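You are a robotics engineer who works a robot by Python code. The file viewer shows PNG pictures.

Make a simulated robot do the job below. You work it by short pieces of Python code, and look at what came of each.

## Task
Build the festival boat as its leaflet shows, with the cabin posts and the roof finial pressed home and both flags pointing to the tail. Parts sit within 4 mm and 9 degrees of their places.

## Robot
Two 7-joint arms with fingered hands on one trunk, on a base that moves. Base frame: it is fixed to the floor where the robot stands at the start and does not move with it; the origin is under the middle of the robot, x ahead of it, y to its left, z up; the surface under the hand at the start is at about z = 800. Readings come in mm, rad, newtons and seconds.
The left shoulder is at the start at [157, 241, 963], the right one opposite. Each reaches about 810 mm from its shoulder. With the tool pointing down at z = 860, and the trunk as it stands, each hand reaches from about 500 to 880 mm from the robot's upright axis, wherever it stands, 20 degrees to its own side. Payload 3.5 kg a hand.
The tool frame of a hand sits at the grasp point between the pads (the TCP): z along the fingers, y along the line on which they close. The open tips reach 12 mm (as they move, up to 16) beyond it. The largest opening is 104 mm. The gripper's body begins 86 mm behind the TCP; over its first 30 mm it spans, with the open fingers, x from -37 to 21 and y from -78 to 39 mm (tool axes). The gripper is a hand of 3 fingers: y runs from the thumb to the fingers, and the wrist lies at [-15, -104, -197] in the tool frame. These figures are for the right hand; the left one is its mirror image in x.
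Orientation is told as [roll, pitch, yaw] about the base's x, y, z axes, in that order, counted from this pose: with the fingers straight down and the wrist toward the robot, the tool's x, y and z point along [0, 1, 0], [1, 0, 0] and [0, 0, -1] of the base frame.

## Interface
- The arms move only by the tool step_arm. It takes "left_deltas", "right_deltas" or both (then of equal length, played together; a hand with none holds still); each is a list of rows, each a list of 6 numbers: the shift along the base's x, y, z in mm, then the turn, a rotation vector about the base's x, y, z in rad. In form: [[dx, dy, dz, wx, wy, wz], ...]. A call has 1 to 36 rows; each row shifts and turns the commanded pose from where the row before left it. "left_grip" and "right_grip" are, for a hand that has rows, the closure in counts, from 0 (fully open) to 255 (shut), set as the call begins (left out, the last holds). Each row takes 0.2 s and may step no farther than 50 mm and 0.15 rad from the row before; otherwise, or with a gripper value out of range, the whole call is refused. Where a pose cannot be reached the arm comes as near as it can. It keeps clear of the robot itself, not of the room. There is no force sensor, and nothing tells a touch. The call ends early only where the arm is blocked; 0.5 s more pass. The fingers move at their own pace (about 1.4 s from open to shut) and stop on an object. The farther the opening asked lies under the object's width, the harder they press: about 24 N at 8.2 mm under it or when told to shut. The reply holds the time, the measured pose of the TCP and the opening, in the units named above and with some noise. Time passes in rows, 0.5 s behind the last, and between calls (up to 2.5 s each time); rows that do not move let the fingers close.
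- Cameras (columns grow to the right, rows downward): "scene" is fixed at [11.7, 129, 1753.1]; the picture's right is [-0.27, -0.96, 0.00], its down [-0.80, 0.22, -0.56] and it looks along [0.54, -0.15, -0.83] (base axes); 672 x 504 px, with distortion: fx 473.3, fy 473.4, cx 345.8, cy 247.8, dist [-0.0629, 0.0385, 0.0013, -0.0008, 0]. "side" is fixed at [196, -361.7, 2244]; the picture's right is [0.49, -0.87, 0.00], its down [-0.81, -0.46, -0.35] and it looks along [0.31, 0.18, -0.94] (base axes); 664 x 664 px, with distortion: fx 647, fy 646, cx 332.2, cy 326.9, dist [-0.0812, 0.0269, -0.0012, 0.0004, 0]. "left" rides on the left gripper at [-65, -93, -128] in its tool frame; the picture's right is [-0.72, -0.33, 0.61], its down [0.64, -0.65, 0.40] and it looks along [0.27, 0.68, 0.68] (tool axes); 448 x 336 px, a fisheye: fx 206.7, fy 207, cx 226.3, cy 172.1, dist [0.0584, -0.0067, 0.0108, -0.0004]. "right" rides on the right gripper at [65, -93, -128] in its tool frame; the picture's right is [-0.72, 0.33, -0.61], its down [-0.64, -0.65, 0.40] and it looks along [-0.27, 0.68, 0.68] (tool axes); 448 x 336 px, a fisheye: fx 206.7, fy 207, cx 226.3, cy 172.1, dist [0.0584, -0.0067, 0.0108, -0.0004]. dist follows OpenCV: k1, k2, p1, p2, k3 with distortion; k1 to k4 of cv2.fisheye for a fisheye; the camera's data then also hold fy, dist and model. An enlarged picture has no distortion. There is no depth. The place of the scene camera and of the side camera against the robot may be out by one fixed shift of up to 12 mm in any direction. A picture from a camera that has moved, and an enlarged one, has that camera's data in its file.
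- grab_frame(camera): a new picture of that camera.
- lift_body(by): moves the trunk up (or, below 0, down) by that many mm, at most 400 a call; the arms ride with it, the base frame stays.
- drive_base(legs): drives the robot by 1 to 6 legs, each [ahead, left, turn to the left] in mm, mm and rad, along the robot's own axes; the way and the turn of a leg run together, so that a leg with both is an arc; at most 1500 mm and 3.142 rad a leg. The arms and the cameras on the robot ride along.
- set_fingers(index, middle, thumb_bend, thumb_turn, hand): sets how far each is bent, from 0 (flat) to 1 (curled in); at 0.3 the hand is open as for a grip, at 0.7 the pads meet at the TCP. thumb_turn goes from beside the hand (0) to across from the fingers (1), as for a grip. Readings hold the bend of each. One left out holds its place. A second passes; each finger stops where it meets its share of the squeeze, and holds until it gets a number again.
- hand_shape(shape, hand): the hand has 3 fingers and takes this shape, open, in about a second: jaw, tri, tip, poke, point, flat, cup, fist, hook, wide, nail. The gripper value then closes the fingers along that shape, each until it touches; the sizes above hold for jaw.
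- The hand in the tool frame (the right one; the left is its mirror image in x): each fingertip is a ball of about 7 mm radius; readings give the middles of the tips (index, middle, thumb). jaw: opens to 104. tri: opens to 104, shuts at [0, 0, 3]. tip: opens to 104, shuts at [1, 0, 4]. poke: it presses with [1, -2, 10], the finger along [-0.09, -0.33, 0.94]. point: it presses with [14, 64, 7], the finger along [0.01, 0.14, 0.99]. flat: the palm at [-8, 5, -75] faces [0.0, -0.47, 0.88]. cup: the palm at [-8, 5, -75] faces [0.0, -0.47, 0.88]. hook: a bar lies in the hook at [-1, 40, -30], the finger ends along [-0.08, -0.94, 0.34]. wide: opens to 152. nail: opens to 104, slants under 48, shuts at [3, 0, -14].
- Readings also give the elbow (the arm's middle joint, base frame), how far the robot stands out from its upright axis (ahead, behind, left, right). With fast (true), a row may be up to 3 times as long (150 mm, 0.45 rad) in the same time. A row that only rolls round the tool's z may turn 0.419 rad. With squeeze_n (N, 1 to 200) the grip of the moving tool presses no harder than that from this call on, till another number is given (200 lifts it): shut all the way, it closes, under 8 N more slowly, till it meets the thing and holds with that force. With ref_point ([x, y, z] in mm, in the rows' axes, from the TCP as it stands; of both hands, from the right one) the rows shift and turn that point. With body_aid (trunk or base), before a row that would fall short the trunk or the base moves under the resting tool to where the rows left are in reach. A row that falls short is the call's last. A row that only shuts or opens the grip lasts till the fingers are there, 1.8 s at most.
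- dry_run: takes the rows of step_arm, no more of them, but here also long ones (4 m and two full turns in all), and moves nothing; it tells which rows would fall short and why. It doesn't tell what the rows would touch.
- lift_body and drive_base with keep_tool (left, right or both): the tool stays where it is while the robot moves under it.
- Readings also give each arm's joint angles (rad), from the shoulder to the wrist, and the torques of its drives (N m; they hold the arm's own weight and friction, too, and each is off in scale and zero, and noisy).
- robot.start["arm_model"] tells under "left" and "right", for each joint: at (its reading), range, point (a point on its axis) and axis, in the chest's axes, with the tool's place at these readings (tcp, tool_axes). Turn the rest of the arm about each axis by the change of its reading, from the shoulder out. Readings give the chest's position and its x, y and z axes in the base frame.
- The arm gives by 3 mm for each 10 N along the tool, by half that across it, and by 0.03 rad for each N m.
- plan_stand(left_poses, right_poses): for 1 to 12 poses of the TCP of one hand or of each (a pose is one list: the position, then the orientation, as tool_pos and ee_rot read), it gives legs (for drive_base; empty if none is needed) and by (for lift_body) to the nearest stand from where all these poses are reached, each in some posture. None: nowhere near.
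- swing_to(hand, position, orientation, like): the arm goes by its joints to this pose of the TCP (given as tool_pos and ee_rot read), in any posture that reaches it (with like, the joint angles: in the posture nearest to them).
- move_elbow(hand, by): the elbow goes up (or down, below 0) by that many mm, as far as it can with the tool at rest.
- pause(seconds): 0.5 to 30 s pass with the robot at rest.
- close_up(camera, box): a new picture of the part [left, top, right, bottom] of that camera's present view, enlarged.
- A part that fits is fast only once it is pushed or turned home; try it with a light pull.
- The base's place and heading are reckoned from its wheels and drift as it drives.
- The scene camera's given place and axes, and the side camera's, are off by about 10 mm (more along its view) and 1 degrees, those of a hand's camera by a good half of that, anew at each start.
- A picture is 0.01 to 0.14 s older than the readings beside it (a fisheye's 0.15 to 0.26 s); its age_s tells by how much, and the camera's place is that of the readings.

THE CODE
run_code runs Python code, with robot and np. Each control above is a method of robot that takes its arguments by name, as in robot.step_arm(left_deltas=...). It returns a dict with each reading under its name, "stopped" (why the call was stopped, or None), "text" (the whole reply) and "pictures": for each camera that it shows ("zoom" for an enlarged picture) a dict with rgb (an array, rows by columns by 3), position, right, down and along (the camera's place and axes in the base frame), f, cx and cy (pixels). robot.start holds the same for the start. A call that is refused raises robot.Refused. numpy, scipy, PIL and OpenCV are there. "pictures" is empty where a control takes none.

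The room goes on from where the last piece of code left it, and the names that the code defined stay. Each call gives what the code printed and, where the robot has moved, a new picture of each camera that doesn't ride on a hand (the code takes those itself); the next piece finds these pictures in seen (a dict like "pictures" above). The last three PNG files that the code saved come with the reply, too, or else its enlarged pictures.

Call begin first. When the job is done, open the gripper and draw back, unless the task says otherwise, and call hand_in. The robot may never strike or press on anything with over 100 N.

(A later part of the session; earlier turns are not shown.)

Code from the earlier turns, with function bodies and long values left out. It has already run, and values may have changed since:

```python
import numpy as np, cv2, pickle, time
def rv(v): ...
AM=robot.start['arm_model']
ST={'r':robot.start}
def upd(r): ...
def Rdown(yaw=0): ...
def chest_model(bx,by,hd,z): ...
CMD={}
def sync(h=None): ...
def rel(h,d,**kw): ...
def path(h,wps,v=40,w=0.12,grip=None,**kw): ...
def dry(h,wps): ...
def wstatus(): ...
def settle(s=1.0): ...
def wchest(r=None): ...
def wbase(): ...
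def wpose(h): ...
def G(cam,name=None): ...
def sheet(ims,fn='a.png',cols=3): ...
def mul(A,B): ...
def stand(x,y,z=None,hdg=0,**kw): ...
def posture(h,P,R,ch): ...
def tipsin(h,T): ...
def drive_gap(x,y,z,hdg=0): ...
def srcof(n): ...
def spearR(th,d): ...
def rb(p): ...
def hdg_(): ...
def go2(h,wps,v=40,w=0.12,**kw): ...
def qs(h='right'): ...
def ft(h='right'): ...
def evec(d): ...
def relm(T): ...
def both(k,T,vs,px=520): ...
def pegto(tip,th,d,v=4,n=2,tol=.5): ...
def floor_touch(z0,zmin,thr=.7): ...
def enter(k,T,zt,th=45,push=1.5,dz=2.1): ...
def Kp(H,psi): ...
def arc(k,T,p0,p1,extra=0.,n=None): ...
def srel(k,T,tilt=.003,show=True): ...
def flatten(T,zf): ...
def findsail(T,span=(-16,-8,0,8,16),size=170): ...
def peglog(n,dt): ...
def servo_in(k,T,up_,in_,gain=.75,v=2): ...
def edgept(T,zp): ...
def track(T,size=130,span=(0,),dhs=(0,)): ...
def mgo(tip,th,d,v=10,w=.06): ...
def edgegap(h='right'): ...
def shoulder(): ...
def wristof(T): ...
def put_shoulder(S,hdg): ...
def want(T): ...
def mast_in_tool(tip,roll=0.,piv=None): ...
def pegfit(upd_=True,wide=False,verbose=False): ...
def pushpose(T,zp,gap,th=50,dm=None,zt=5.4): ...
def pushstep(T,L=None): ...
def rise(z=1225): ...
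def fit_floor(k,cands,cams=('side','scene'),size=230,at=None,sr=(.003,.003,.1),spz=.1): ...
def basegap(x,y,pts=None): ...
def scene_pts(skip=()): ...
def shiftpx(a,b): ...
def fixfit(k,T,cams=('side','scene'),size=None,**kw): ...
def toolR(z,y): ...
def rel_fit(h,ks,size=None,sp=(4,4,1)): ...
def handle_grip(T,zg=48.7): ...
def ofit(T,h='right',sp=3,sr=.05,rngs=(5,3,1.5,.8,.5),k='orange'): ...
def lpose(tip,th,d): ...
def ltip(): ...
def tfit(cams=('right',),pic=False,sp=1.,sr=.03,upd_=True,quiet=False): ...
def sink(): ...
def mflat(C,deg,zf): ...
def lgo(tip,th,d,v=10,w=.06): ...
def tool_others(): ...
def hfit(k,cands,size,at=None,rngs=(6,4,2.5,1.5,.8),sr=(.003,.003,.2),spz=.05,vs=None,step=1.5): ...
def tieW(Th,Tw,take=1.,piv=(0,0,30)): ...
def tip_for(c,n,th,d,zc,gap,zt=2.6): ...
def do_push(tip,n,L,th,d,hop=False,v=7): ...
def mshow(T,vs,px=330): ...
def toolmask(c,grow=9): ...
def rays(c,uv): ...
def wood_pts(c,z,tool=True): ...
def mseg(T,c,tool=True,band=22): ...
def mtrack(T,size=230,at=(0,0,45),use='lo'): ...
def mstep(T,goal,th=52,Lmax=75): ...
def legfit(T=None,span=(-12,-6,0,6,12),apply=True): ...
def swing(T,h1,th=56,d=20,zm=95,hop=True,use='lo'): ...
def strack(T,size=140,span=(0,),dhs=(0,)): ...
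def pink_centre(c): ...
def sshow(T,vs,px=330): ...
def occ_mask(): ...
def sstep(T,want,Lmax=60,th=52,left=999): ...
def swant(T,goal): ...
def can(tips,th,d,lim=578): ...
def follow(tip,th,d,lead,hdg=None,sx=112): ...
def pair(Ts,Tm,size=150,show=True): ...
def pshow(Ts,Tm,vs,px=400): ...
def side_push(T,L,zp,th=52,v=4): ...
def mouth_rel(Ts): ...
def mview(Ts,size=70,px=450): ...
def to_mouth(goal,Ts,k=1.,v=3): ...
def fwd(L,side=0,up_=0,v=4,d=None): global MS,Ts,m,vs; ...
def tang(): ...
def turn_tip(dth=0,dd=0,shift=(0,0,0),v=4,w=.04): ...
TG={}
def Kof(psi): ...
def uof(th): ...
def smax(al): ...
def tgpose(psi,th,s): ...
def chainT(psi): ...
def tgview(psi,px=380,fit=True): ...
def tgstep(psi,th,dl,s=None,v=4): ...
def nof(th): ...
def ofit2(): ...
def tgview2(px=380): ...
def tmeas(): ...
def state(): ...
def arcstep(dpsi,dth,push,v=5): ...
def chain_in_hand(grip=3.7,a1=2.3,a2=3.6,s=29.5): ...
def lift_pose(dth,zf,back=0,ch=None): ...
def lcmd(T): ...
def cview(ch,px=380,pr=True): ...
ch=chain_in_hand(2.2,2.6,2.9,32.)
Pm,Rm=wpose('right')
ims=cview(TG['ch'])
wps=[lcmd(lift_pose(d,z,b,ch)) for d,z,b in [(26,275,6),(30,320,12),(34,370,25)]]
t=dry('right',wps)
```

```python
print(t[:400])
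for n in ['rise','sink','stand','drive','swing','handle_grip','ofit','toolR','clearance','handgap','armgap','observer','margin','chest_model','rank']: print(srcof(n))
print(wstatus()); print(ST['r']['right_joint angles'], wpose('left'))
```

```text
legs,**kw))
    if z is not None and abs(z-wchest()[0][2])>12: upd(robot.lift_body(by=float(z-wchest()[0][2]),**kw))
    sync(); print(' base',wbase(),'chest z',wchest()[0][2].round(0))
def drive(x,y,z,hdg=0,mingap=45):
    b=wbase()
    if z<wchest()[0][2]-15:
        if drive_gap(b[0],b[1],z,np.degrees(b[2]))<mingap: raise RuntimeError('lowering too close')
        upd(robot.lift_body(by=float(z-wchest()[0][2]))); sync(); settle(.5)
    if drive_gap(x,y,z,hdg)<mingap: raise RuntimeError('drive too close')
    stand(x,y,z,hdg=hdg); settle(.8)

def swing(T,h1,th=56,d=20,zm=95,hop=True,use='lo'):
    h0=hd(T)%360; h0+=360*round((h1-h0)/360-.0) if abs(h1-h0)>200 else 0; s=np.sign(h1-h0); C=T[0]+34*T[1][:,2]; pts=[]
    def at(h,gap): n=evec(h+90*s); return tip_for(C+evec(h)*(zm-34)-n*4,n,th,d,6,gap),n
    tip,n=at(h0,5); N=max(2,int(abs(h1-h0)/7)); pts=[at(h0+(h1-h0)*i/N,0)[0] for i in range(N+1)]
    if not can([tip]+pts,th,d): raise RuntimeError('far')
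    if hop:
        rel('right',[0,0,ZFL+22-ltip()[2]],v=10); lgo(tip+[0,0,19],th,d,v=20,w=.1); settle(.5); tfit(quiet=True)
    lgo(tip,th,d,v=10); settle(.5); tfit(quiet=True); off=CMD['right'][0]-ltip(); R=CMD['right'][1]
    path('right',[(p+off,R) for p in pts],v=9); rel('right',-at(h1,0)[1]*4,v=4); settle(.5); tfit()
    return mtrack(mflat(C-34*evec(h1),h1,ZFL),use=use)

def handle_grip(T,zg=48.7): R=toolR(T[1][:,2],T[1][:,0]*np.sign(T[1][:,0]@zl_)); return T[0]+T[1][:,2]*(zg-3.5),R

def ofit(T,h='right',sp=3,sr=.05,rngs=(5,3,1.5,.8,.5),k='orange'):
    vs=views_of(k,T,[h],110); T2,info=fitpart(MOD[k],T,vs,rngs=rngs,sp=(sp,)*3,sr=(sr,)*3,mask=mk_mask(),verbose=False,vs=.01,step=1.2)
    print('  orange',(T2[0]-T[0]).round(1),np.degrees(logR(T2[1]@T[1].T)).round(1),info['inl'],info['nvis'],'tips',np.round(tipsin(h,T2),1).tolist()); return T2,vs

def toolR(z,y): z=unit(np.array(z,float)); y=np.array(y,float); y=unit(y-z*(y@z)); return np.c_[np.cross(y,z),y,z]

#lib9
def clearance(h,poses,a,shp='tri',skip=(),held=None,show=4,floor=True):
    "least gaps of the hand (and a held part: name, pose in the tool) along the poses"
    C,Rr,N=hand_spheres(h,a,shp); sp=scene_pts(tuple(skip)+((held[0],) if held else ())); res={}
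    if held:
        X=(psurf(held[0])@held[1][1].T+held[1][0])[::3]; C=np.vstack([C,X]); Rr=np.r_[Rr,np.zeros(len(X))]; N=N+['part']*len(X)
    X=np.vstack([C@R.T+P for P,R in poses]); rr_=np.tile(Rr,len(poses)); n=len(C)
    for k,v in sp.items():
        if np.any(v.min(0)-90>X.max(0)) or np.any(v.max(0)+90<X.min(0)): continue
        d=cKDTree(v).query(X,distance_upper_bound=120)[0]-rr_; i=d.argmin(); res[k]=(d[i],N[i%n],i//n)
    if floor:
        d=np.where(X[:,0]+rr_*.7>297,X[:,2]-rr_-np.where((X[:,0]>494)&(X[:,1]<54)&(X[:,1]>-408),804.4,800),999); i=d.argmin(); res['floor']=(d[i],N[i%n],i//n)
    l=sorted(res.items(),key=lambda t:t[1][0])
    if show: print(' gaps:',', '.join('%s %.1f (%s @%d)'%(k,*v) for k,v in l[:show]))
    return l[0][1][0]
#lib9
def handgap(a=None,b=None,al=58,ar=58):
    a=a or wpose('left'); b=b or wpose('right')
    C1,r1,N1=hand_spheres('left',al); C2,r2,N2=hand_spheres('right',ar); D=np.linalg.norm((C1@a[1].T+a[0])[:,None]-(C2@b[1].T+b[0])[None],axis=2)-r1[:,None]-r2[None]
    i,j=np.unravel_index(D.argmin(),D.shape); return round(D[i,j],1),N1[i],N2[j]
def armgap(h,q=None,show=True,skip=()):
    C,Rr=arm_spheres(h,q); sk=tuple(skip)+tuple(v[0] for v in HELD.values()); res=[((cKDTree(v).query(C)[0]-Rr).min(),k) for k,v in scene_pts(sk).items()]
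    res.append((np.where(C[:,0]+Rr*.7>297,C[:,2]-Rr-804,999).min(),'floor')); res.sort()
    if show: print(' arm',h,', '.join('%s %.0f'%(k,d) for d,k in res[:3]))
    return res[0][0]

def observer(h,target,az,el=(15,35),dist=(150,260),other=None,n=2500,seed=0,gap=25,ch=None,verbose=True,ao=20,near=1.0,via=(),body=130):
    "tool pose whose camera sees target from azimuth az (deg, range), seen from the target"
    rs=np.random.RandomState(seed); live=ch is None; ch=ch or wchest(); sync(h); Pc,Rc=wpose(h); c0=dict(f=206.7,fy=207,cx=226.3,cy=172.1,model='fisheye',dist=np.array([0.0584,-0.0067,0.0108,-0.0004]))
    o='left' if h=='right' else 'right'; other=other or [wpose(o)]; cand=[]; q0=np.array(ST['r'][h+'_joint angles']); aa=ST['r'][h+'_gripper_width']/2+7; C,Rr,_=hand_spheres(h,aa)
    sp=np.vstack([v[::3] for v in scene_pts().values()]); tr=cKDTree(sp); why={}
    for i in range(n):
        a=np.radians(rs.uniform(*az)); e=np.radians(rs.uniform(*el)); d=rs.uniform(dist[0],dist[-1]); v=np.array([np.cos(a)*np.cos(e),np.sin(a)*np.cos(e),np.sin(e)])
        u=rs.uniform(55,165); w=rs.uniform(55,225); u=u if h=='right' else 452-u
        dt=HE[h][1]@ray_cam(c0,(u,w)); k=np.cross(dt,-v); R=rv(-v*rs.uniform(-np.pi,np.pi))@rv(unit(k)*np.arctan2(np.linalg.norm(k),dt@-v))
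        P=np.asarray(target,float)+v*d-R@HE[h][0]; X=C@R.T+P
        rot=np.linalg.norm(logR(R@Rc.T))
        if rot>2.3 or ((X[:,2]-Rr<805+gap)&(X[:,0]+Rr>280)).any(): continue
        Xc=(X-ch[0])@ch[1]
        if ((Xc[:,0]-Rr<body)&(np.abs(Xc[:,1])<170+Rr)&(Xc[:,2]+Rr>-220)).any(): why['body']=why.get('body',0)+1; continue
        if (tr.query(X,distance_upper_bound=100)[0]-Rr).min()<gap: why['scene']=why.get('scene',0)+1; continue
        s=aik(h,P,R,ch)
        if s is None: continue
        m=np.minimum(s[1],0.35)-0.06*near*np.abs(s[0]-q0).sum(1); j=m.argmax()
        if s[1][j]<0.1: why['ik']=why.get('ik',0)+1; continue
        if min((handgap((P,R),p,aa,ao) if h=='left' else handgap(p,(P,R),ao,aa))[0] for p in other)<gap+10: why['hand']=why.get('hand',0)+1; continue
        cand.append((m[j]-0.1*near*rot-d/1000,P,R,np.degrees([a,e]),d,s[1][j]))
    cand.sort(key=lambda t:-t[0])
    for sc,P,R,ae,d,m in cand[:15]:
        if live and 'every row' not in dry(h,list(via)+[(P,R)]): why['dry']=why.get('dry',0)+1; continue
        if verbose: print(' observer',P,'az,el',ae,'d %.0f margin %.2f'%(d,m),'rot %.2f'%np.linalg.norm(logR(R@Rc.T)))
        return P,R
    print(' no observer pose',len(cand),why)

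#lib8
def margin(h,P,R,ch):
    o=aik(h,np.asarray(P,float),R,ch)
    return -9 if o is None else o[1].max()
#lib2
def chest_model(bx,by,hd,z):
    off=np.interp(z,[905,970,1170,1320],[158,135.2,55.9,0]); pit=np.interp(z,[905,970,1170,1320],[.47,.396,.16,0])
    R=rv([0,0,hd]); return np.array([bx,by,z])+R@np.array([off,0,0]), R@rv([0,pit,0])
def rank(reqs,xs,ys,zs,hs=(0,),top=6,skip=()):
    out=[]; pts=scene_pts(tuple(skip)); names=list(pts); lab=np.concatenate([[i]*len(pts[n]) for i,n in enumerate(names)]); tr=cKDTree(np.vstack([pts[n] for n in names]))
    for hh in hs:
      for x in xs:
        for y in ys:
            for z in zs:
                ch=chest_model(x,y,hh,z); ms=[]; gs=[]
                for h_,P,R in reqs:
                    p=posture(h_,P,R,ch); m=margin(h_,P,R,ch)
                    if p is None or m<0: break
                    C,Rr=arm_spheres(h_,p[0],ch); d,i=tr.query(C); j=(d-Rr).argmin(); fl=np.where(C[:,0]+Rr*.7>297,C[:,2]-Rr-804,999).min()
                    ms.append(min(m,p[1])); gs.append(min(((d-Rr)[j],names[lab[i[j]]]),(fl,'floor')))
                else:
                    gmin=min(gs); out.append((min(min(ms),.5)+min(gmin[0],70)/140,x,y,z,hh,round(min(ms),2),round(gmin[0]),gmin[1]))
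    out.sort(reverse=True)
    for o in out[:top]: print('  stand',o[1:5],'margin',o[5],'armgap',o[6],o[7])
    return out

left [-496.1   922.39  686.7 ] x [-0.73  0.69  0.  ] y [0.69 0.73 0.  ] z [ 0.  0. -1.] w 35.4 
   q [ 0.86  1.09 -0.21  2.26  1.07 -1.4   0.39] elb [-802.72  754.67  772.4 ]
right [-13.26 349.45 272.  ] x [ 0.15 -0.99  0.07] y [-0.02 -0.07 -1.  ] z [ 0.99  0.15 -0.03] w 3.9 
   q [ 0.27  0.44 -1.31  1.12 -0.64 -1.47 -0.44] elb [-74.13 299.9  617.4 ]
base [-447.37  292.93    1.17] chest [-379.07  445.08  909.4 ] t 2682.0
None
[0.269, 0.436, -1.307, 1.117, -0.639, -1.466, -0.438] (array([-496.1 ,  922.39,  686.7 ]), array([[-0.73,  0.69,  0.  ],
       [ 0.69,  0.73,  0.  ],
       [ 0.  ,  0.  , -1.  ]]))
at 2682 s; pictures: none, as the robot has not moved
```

```python
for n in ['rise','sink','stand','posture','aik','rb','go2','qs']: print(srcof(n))
print([ (j['range']) for j in robot.start['arm_model']['right']['joints']] if 'joints' in robot.start['arm_model']['right'] else robot.start['arm_model']['right'].keys())
c=G('left'); c2=G('right'); sheet([c['rgb'],c2['rgb']])
```

```text
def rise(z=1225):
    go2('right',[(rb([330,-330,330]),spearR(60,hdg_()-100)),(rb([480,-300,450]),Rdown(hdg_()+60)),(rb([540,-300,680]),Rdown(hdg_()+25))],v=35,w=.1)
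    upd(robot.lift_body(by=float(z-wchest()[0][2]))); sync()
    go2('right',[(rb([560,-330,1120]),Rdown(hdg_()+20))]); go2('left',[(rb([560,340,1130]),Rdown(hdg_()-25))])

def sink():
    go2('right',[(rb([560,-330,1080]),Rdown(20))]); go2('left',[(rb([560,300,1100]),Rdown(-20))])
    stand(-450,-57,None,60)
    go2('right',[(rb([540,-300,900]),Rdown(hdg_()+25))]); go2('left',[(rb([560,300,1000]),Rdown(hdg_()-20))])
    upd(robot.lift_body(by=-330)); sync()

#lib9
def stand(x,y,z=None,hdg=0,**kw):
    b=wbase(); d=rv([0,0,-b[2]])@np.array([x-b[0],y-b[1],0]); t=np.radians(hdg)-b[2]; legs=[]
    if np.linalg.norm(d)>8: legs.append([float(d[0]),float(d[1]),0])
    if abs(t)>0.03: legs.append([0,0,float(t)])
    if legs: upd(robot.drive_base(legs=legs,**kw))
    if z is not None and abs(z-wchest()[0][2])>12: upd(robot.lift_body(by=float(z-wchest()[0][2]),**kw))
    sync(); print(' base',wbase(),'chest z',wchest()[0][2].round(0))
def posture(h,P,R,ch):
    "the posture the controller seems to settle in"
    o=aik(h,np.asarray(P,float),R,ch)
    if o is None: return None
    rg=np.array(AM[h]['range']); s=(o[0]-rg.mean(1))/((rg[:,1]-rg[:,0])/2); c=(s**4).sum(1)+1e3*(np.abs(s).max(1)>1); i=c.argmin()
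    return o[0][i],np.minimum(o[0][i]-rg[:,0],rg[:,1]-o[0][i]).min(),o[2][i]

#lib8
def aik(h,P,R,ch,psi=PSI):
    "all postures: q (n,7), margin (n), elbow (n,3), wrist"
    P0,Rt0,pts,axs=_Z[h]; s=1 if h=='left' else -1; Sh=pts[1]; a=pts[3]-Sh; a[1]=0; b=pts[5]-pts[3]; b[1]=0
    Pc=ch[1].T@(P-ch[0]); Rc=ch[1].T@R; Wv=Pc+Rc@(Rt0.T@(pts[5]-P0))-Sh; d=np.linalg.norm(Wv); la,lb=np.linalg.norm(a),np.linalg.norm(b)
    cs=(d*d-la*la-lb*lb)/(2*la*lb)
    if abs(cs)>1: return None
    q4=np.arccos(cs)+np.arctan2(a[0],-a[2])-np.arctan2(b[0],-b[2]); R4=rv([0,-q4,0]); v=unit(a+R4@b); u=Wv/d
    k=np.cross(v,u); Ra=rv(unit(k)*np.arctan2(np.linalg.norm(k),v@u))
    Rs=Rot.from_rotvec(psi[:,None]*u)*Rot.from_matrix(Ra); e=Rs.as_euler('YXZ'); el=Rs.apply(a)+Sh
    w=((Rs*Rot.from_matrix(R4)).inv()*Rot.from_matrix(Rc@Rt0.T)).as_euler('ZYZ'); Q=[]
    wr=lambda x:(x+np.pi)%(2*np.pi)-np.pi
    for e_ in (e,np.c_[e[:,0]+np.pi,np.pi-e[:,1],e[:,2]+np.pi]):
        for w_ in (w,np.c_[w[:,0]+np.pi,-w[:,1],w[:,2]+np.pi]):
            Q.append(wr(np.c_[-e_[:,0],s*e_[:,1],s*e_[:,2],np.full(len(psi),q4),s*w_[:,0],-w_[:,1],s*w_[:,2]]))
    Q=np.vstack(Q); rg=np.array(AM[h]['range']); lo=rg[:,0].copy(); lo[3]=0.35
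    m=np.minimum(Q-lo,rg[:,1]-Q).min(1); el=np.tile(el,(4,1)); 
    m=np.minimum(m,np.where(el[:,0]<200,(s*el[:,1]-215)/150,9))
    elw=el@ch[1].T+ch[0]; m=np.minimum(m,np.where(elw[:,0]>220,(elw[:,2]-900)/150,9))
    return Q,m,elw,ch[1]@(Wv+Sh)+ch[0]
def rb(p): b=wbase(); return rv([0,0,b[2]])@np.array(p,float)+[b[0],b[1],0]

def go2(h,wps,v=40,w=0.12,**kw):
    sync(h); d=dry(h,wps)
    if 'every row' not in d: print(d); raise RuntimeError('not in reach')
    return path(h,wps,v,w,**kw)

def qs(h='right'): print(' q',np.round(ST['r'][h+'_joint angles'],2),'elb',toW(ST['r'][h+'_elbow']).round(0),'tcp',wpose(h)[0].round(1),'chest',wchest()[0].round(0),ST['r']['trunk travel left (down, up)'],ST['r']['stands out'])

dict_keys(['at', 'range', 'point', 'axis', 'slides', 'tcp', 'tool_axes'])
at 2682 s; pictures: a.png
```

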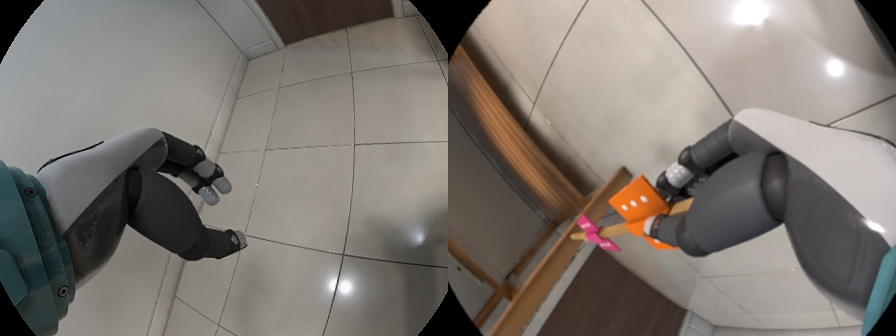

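```python
print(AM['right']['range'])
wps=[lcmd(lift_pose(d,z,b,ch)) for d,z,b in [(26,275,4),(30,320,6)]]
t=dry('right',wps); print(t[:60]); assert 'every row' in t
path('right',wps,v=7,w=.02); settle(.5); ims=cview(TG['ch'])
b=wbase(); stand(b[0]-70,b[1]-10,None,hdg_()); settle(.5); ims+=cview(TG['ch']); qs()
sheet(ims)
```

```text
[[-1.15192, 2.96706], [-0.40143, 2.56563], [-2.56563, 2.56563], [0.03491, 2.51327], [-2.86234, 2.86234], [-2.00713, 2.00713], [-3.00197, 3.00197]]
every row is in reach
right fingertips at the last pose, as 
  orange turned [-3.86  0.21  0.8 ] origin [-5.5 -0.6 -9. ] free tip would be [  5.3   6.8 158.3] q 0.75
  t 2684.3 pitch hand -6.6 tool -4.2 sail -1.8 mast -0.1 | depth 32.8 peg out -0.1 | foot [299.  380.4 327.8] q 0.86 0.92 ([[10.5, 7.8, 4.0], [-7.9, 10.0, 5.0], [0.1, -12.4, 2.9]], 3.4)
 base [-513.22  278.25    1.17] chest z 908.0
  orange turned [-3.88  0.25  0.79] origin [-5.5 -0.6 -8.9] free tip would be [  5.4   6.9 158.4] q 0.71
  t 2686.0 pitch hand -6.6 tool -4.2 sail -1.8 mast -0.1 | depth 33.1 peg out -0.1 | foot [228.  369.3 327. ] q 0.84 0.81 ([[10.5, 7.8, 4.0], [-7.9, 10.0, 5.0], [0.1, -12.4, 2.9]], 3.4)
 q [ 0.24  0.45 -1.31  1.23 -0.7  -1.68 -0.48] elb [-146.  279.  623.] tcp [-87.9 338.3 317.3] chest [-450.  435.  908.] [-2.0, 752.0] [625.0, 240.0, 582.0, 421.0]
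at 2686 s; pictures: scene, side, a.png
```

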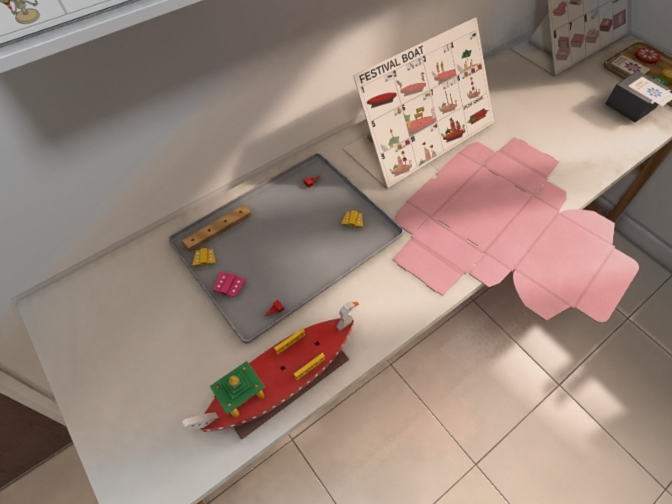

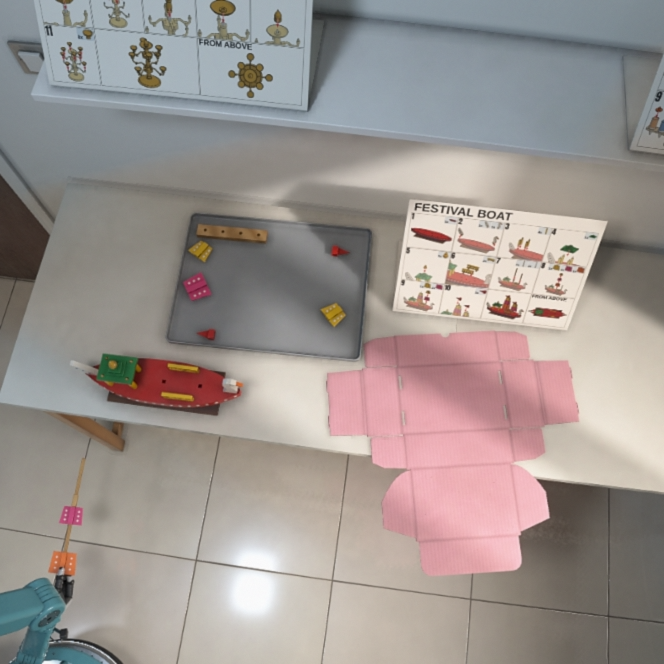

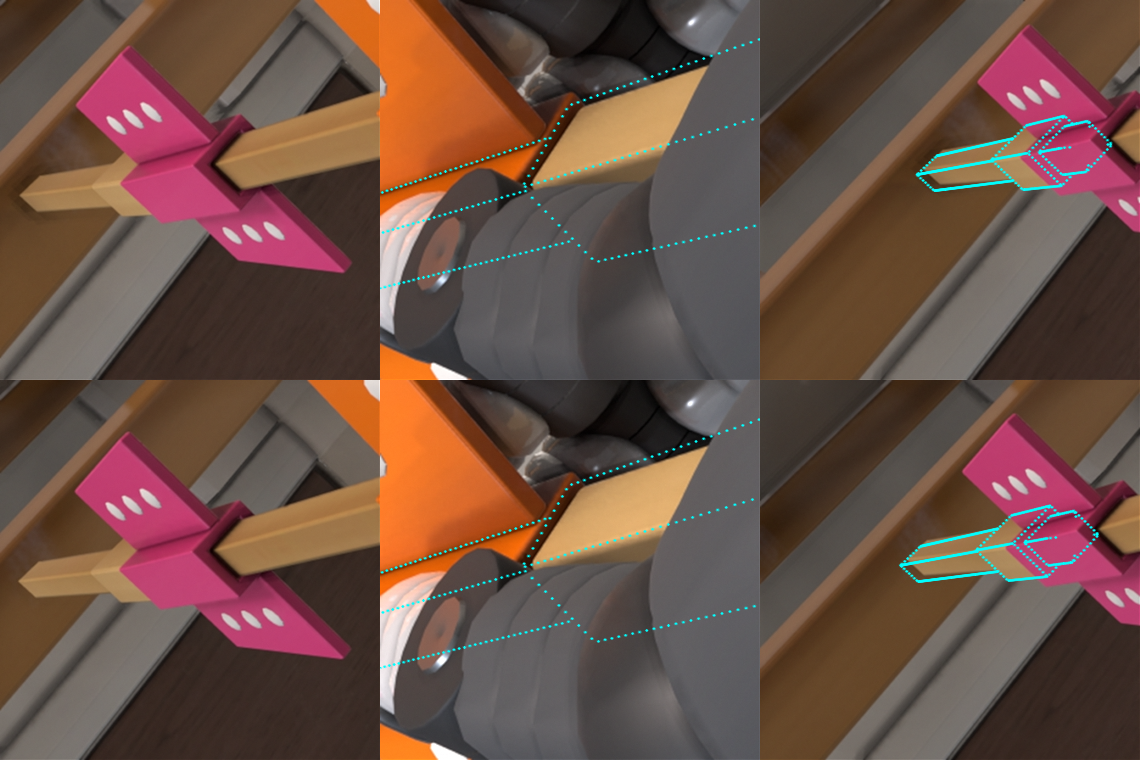

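```python
To=mul(wpose('right'),ST['oin']); print(np.round(tipsin('right',To),1).tolist(), ST['r']['right_gripper_width'], {k:v for k,v in ST['r'].items() if 'right' in k and ('bend' in k or 'finger' in k)})
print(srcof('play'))
def hz(P,hdg,pit):
    "right hand in base axes: place, heading, pitch (up)"
    return rb(P),spearR(-pit,hdg_()+hdg)
Pm,Rm=wpose('right'); print(rv([0,0,-wbase()[2]])@(Pm-[*wbase()[:2],0]),np.degrees(np.arctan2(Rm[1,2],Rm[0,2]))-hdg_())
for wps in ([hz([300,-450,450],-50,10),hz([380,-480,600],-35,10)],[hz([330,-400,420],-40,10),hz([480,-400,600],-10,10),hz([560,-330,680],30,10),hz([600,-200,680],70,10),hz([610,-120,680],88,10)]):
    print(dry('right',wps)[:300])
```

```text
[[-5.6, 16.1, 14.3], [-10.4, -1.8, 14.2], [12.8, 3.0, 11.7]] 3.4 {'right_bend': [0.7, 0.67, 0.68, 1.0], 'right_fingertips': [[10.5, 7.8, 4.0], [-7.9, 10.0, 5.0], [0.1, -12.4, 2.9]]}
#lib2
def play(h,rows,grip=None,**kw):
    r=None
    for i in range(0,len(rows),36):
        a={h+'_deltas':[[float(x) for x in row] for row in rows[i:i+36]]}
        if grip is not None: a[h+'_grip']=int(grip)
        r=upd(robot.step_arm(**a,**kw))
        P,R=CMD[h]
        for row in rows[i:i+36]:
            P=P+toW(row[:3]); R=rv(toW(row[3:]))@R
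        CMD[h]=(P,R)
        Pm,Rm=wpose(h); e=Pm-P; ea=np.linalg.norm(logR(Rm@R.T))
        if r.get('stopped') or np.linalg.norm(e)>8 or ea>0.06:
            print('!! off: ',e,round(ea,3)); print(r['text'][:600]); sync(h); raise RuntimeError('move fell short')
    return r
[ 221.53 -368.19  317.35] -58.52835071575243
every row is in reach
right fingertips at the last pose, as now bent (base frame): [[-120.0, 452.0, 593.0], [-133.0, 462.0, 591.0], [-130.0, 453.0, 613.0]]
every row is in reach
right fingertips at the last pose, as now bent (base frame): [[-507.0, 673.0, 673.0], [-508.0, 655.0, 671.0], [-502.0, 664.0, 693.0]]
at 2686 s; pictures: scene, side
```

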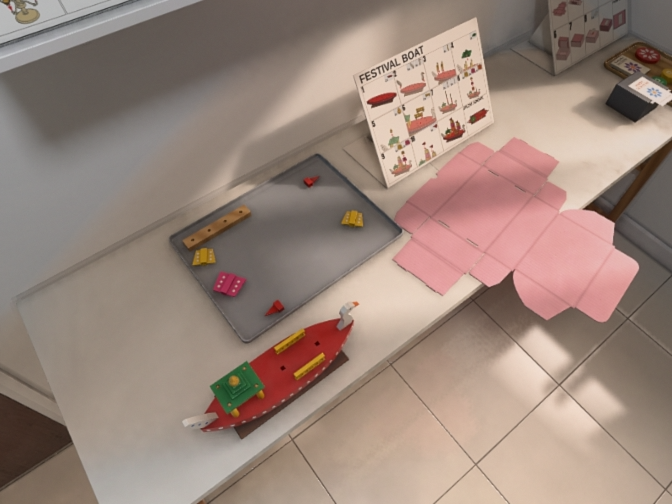

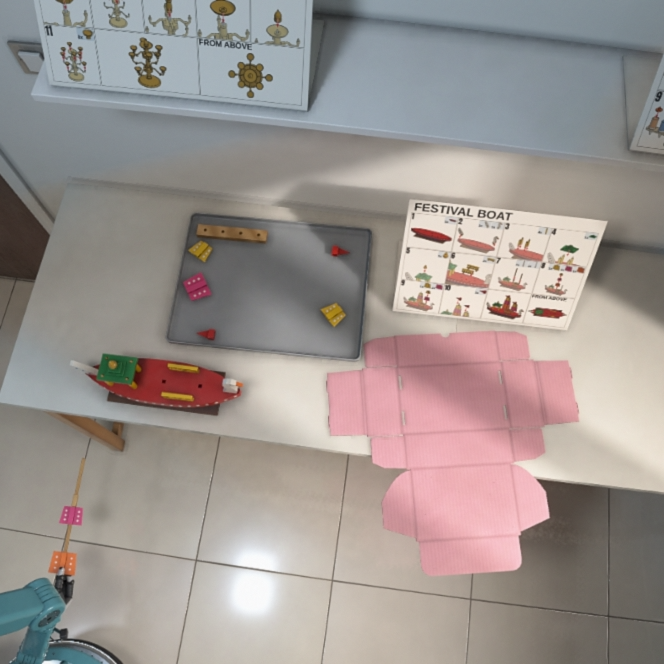

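```python
def cchk():
    ims=cview(TG['ch']); To=mul(wpose('right'),ST['oin']); print('   tips',np.round(tipsin('right',To),1).tolist()); return ims
upd(robot.drive_base(legs=[[0,0,float(-wbase()[2])]])); sync(); settle(.5); ims=cchk()
go2('right',[hz([300,-450,450],-50,11),hz([400,-480,620],-35,12)],v=12,w=.03); settle(.5); ims+=cchk(); qs()
sheet(ims)
```

```text
orange turned [-3.38  0.42 -0.23] origin [-7.   0.1 -7.5] free tip would be [  4.4   6.  159.9] q 0.51
  t 2689.9 pitch hand -6.6 tool -4.7 sail -2.3 mast 0.5 | depth 32.9 peg out 0.0 | foot [-166.5 -384.8  327.9] q 0.77 0.61 ([[10.5, 7.8, 4.0], [-7.9, 10.0, 5.0], [0.1, -12.4, 2.9]], 4.0)
   tips [[-5.1, 17.5, 12.9], [-9.6, -0.5, 12.7], [13.6, 4.7, 10.5]]
  orange turned [-3.99  0.85  0.01] origin [-7.   0.2 -7. ] free tip would be [  5.6   7.9 160.2] q 0.56
  t 2697.2 pitch hand -12.1 tool -9.3 sail -6.8 mast -3.9 | depth 34.1 peg out 0.0 | foot [  95.6 -422.5  654.9] q 0.83 0.87 ([[10.5, 7.8, 4.0], [-7.9, 10.0, 5.0], [0.1, -12.4, 2.9]], 3.7)
   tips [[-4.9, 17.4, 12.7], [-9.5, -0.6, 12.3], [13.7, 4.5, 9.9]]
 q [ 0.27  1.59 -1.18  2.48 -0.72 -1.64 -0.77] elb [-341. -246.  877.] tcp [-144.2 -216.1  619.6] chest [-346.  273.  908.] [-2.0, 752.0] [625.0, 240.0, 582.0, 607.0]
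at 2697 s; pictures: scene, side, a.png
```

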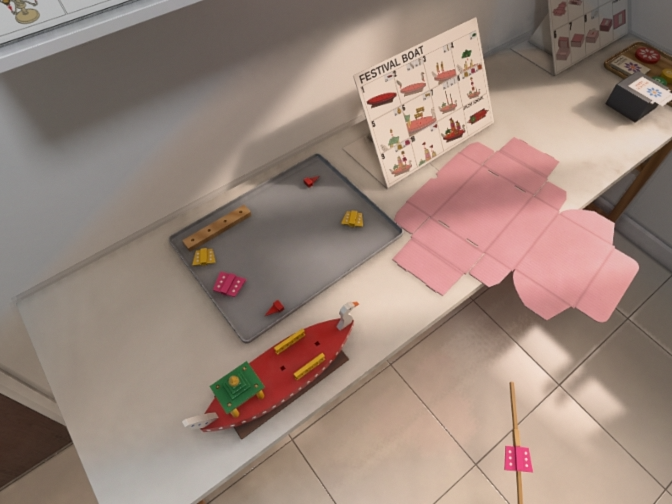

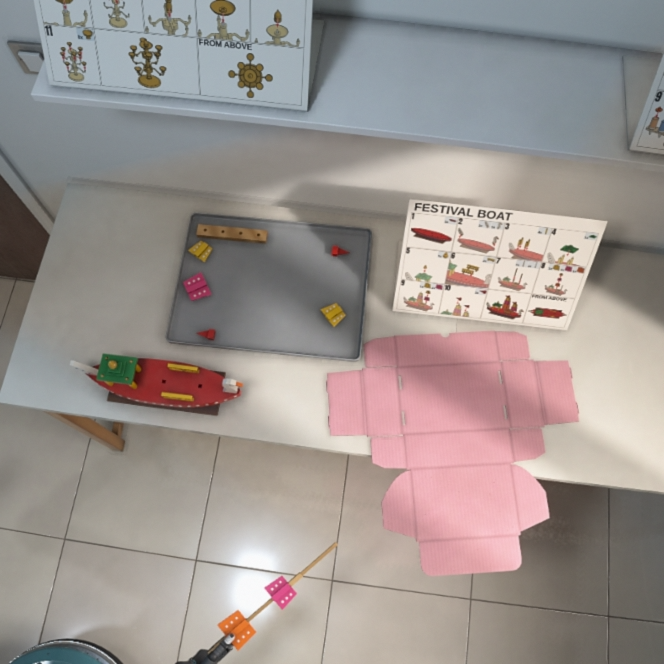

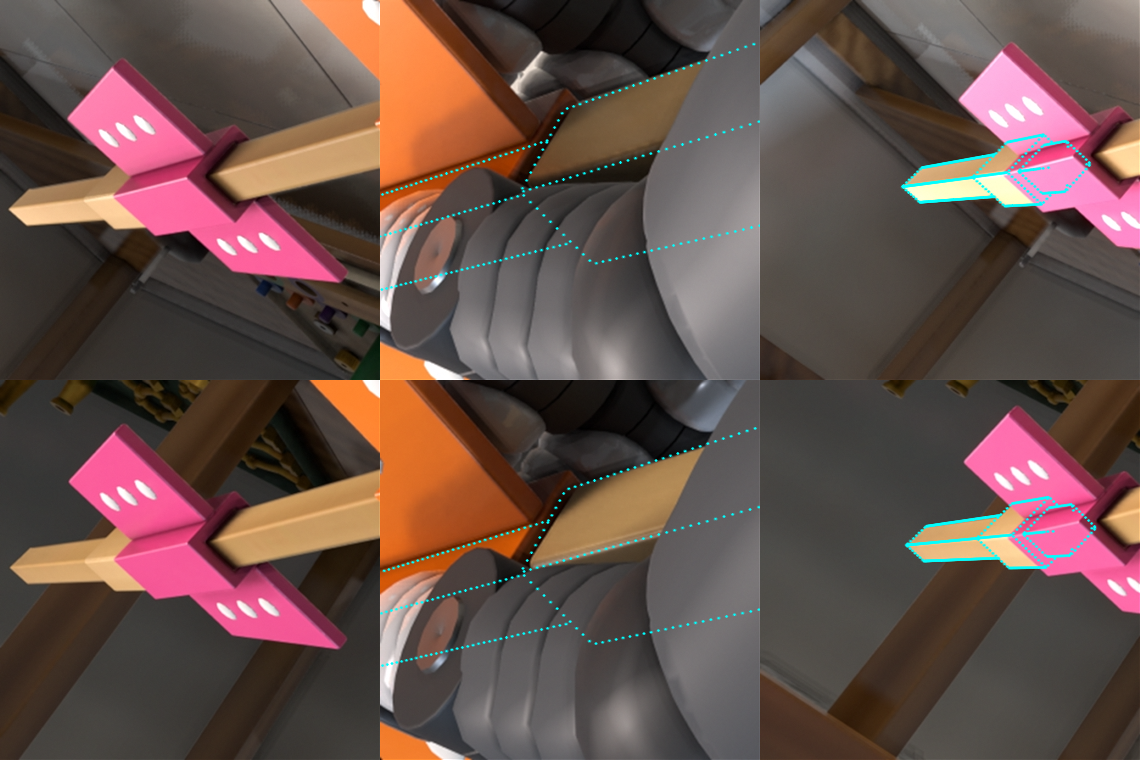

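```python
upd(robot.lift_body(by=float(1222-wchest()[0][2]))); print(ST['r']['text'][:300]); sync(); settle(.5); ims=cchk(); qs(); qs('left')
sheet(ims)
```

```text
time_s: 2701.7
left_tool_pos: [-196.0, 541.3, 999.2]
left_ee_rot: [0.0, 0.003, 0.057]
left_gripper_width: 35.4
left_shape: tri
left_bend: [0.56, 0.56, 0.58, 1.0]
left_fingertips: [[-9.1, 24.3, 3.4], [9.4, 24.3, 4.4], [0.5, -26.2, 3.1]]
left_joint angles: [0.918, 0.815, -0.511, 1.728, 0.99, -1.398, 0
  orange turned [-5.12  1.06  0.46] origin [-5.8 -0.7 -8.2] free tip would be [  7.4  10.3 158.7] q 0.61
  t 2702.2 pitch hand -12.2 tool -8.2 sail -6.1 mast -4.1 | depth 32.0 peg out -0.1 | foot [  94.4 -426.3  966.1] q 0.82 0.78 ([[10.5, 7.8, 4.0], [-7.9, 10.0, 5.0], [0.1, -12.4, 2.9]], 3.0)
   tips [[-5.5, 16.2, 14.0], [-10.3, -1.7, 13.6], [12.9, 3.3, 10.8]]
 q [ 0.16  1.39 -0.93  2.28 -0.39 -1.41 -1.1 ] elb [-454. -233. 1143.] tcp [-144.1 -216.7  933. ] chest [-474.  278. 1220.] [-316.0, 438.0] [625.0, 240.0, 527.0, 602.0]
 q [ 0.92  0.82 -0.51  1.73  0.99 -1.4   0.15] elb [-257.  741. 1084.] tcp [  57.8  550.5 1000.5] chest [-474.  278. 1220.] [-316.0, 438.0] [625.0, 240.0, 527.0, 602.0]
at 2702 s; pictures: scene, side, a.png
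```

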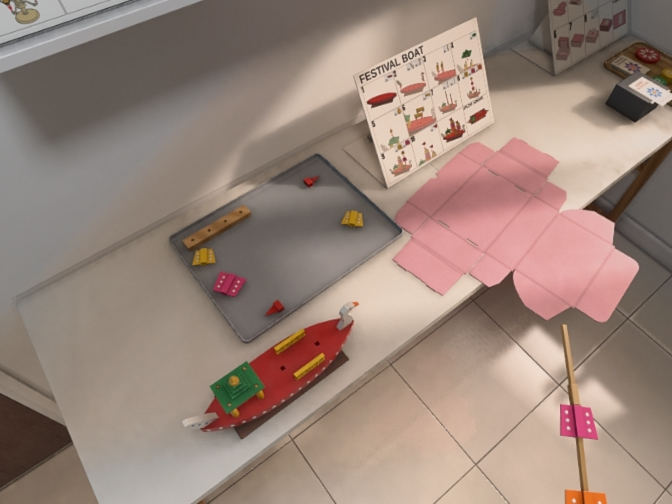

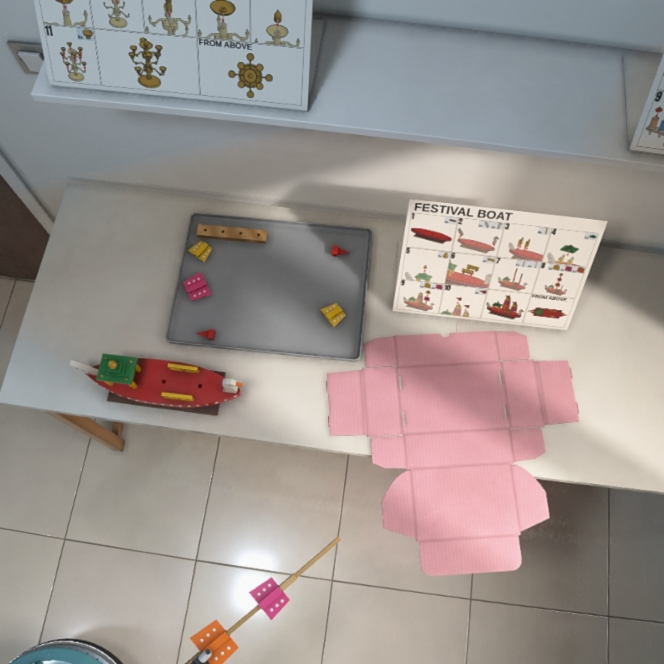

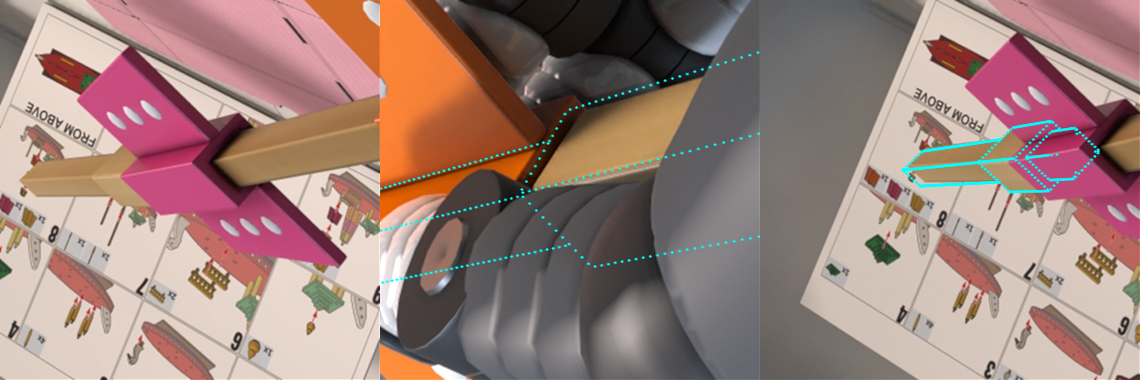

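```python
wR=[hz([480,-470,1010],-15,13),hz([570,-380,1070],30,13),hz([610,-230,1075],68,13),hz([620,-110,1075],88,13)]
print(dry('right',wR)[:200])
wL=[(rb([560,400,1150]),Rdown(hdg_()-15))]; print(dry('left',wL)[:200])
go2('left',wL,v=45)
go2('right',wR,v=16,w=.05); settle(.5); ims=cchk(); qs()
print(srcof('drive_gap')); print(drive_gap(-60,-100,1222,0))
sheet(ims)
```

```text
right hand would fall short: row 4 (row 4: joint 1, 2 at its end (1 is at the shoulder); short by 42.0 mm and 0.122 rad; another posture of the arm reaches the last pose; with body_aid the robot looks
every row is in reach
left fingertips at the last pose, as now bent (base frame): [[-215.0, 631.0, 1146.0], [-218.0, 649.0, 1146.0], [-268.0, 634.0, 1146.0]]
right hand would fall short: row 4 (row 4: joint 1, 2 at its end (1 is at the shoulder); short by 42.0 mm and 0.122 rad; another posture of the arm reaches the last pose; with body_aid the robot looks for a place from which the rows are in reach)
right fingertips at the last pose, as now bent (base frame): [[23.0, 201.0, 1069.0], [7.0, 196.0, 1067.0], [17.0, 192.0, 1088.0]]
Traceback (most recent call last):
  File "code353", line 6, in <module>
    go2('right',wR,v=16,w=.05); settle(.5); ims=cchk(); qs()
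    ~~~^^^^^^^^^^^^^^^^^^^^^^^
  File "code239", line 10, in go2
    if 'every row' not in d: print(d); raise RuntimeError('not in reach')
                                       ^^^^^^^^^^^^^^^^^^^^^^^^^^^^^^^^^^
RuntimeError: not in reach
at 2704 s; pictures: scene, side
```

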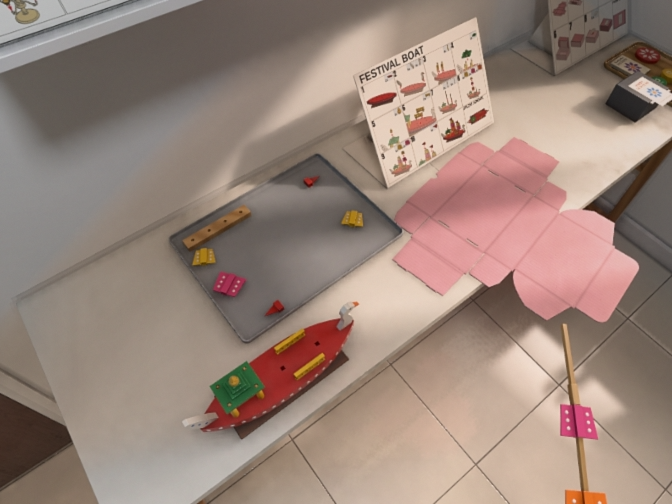

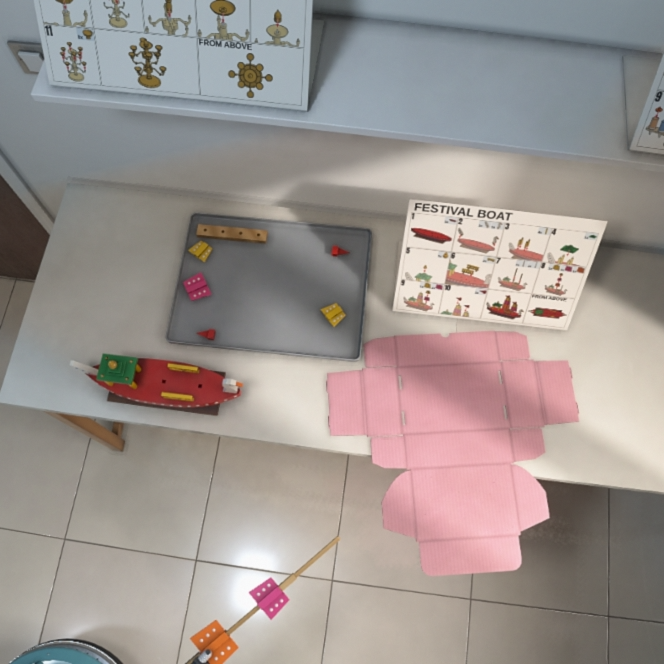

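```python
chh=chest_model(-60,-100,0,1222)
def sgrip(Tm,zg=103,lean=0):
    "left hand across the short mast, from above; lean: turned about the mast by 90 steps"
    x=Tm[1][:,2]; z=-Tm[1][:,0]; R=np.c_[x,np.cross(z,x),z]; R=rv(x*np.radians(lean))@R; return Tm[0]+x*zg-R[:,2]*3.0,R
res=[]
for hr in (35,45,55,65):
    for (gx,gy) in ((560,-40),(600,-40),(600,20),(640,-20),(560,40)):
        for z in (940,990):
            R=spearR(-10,hr); Tm=mul((np.zeros(3),R),TG['ch'][2]); P=np.array([gx,gy,z])-(Tm[0]+103*Tm[1][:,2]); Tm=(Tm[0]+P,Tm[1])
            pr=posture('right',P,R,chh); gl=sgrip(Tm); pl=posture('left',*gl,chh); pl2=posture('left',*sgrip(Tm,lean=-90),chh); pl3=posture('left',*sgrip(Tm,lean=90),chh)
            Prel=P+[60,100,0]; ok='every row' in dry('right',[hz([480,-470,1010],-15,13),hz([540,-380,1060],25,13),hz(Prel+[0,0,1065-Prel[2]],hr,12),hz(Prel,hr,10)])
            print(hr,gx,gy,z,P.round(0),'R %.2f'%(pr[1] if pr else -9),ok,'L %.2f'%(pl[1] if pl else -9),'%.2f %.2f'%(pl2[1] if pl2 else -9,pl3[1] if pl3 else -9))
print(sgrip(Tm,lean=-90)[1].round(2))
```

```text
35 560 -40 940 [ 322. -186.  920.] R 0.16 False L 0.58 -9.00 -9.00
35 560 -40 990 [ 322. -186.  970.] R 0.00 False L 0.61 0.72 -9.00
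35 600 -40 940 [ 362. -186.  920.] R 0.25 False L -9.00 -9.00 -9.00
35 600 -40 990 [ 362. -186.  970.] R 0.10 False L -9.00 -9.00 -9.00
35 600 20 940 [ 362. -126.  920.] R 0.31 False L 0.40 -9.00 -9.00
35 600 20 990 [ 362. -126.  970.] R 0.17 False L 0.49 -9.00 -9.00
35 640 -20 940 [ 402. -166.  920.] R 0.37 False L -9.00 -9.00 -9.00
35 640 -20 990 [ 402. -166.  970.] R 0.23 False L -9.00 -9.00 -9.00
35 560 40 940 [ 322. -106.  920.] R 0.25 False L 0.77 -9.00 -9.00
35 560 40 990 [ 322. -106.  970.] R 0.11 False L 0.74 0.63 -9.00
45 560 -40 940 [ 351. -225.  920.] R 0.26 False L 0.62 0.67 -9.00
45 560 -40 990 [ 351. -225.  970.] R 0.12 False L 0.63 0.78 -9.00
45 600 -40 940 [ 391. -225.  920.] R 0.37 False L 0.38 -9.00 -9.00
45 600 -40 990 [ 391. -225.  970.] R 0.24 True L 0.43 0.64 -9.00
45 600 20 940 [ 391. -165.  920.] R 0.38 False L 0.57 -9.00 -9.00
45 600 20 990 [ 391. -165.  970.] R 0.24 False L 0.59 0.60 -9.00
45 640 -20 940 [ 431. -205.  920.] R 0.50 False L -9.00 -9.00 -9.00
45 640 -20 990 [ 431. -205.  970.] R 0.37 True L -9.00 -9.00 -9.00
45 560 40 940 [ 351. -145.  920.] R 0.28 False L 0.81 0.62 -9.00
45 560 40 990 [ 351. -145.  970.] R 0.14 False L 0.76 0.89 -9.00
55 560 -40 940 [ 386. -258.  920.] R 0.48 False L 0.63 0.70 -9.00
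55 560 -40 990 [ 386. -258.  970.] R 0.35 True L 0.66 0.79 -9.00
55 600 -40 940 [ 426. -258.  920.] R 0.61 False L 0.45 0.53 -9.00
55 600 -40 990 [ 426. -258.  970.] R 0.49 True L 0.48 0.70 -9.00
55 600 20 940 [ 426. -198.  920.] R 0.57 False L 0.61 0.53 -9.00
55 600 20 990 [ 426. -198.  970.] R 0.45 True L 0.64 0.79 -9.00
55 640 -20 940 [ 466. -238.  920.] R 0.74 False L -9.00 -9.00 -9.00
55 640 -20 990 [ 466. -238.  970.] R 0.62 True L -9.00 0.46 -9.00
55 560 40 940 [ 386. -178.  920.] R 0.44 False L 0.82 0.82 -9.00
55 560 40 990 [ 386. -178.  970.] R 0.31 True L 0.75 0.91 -9.00
65 560 -40 940 [ 427. -285.  920.] R 0.79 False L 0.65 0.70 -9.00
65 560 -40 990 [ 427. -285.  970.] R 0.67 True L 0.66 0.77 -9.00
65 600 -40 940 [ 467. -285.  920.] R 0.95 False L 0.47 0.59 -9.00
65 600 -40 990 [ 467. -285.  970.] R 0.83 True L 0.49 0.69 -9.00
65 600 20 940 [ 467. -225.  920.] R 0.88 False L 0.64 0.69 -9.00
65 600 20 990 [ 467. -225.  970.] R 0.76 True L 0.65 0.79 -9.00
65 640 -20 940 [ 507. -265.  920.] R 1.11 False L -9.00 -9.00 -9.00
65 640 -20 990 [ 507. -265.  970.] R 0.99 True L -9.00 0.63 -9.00
65 560 40 940 [ 427. -205.  920.] R 0.70 False L 0.85 0.82 -9.00
65 560 40 990 [ 427. -205.  970.] R 0.58 False L 0.78 0.90 -9.00
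[[ 0.49  0.11  0.86]
 [ 0.87 -0.1  -0.48]
 [ 0.03  0.99 -0.14]]
at 2704 s; pictures: scene, side
```

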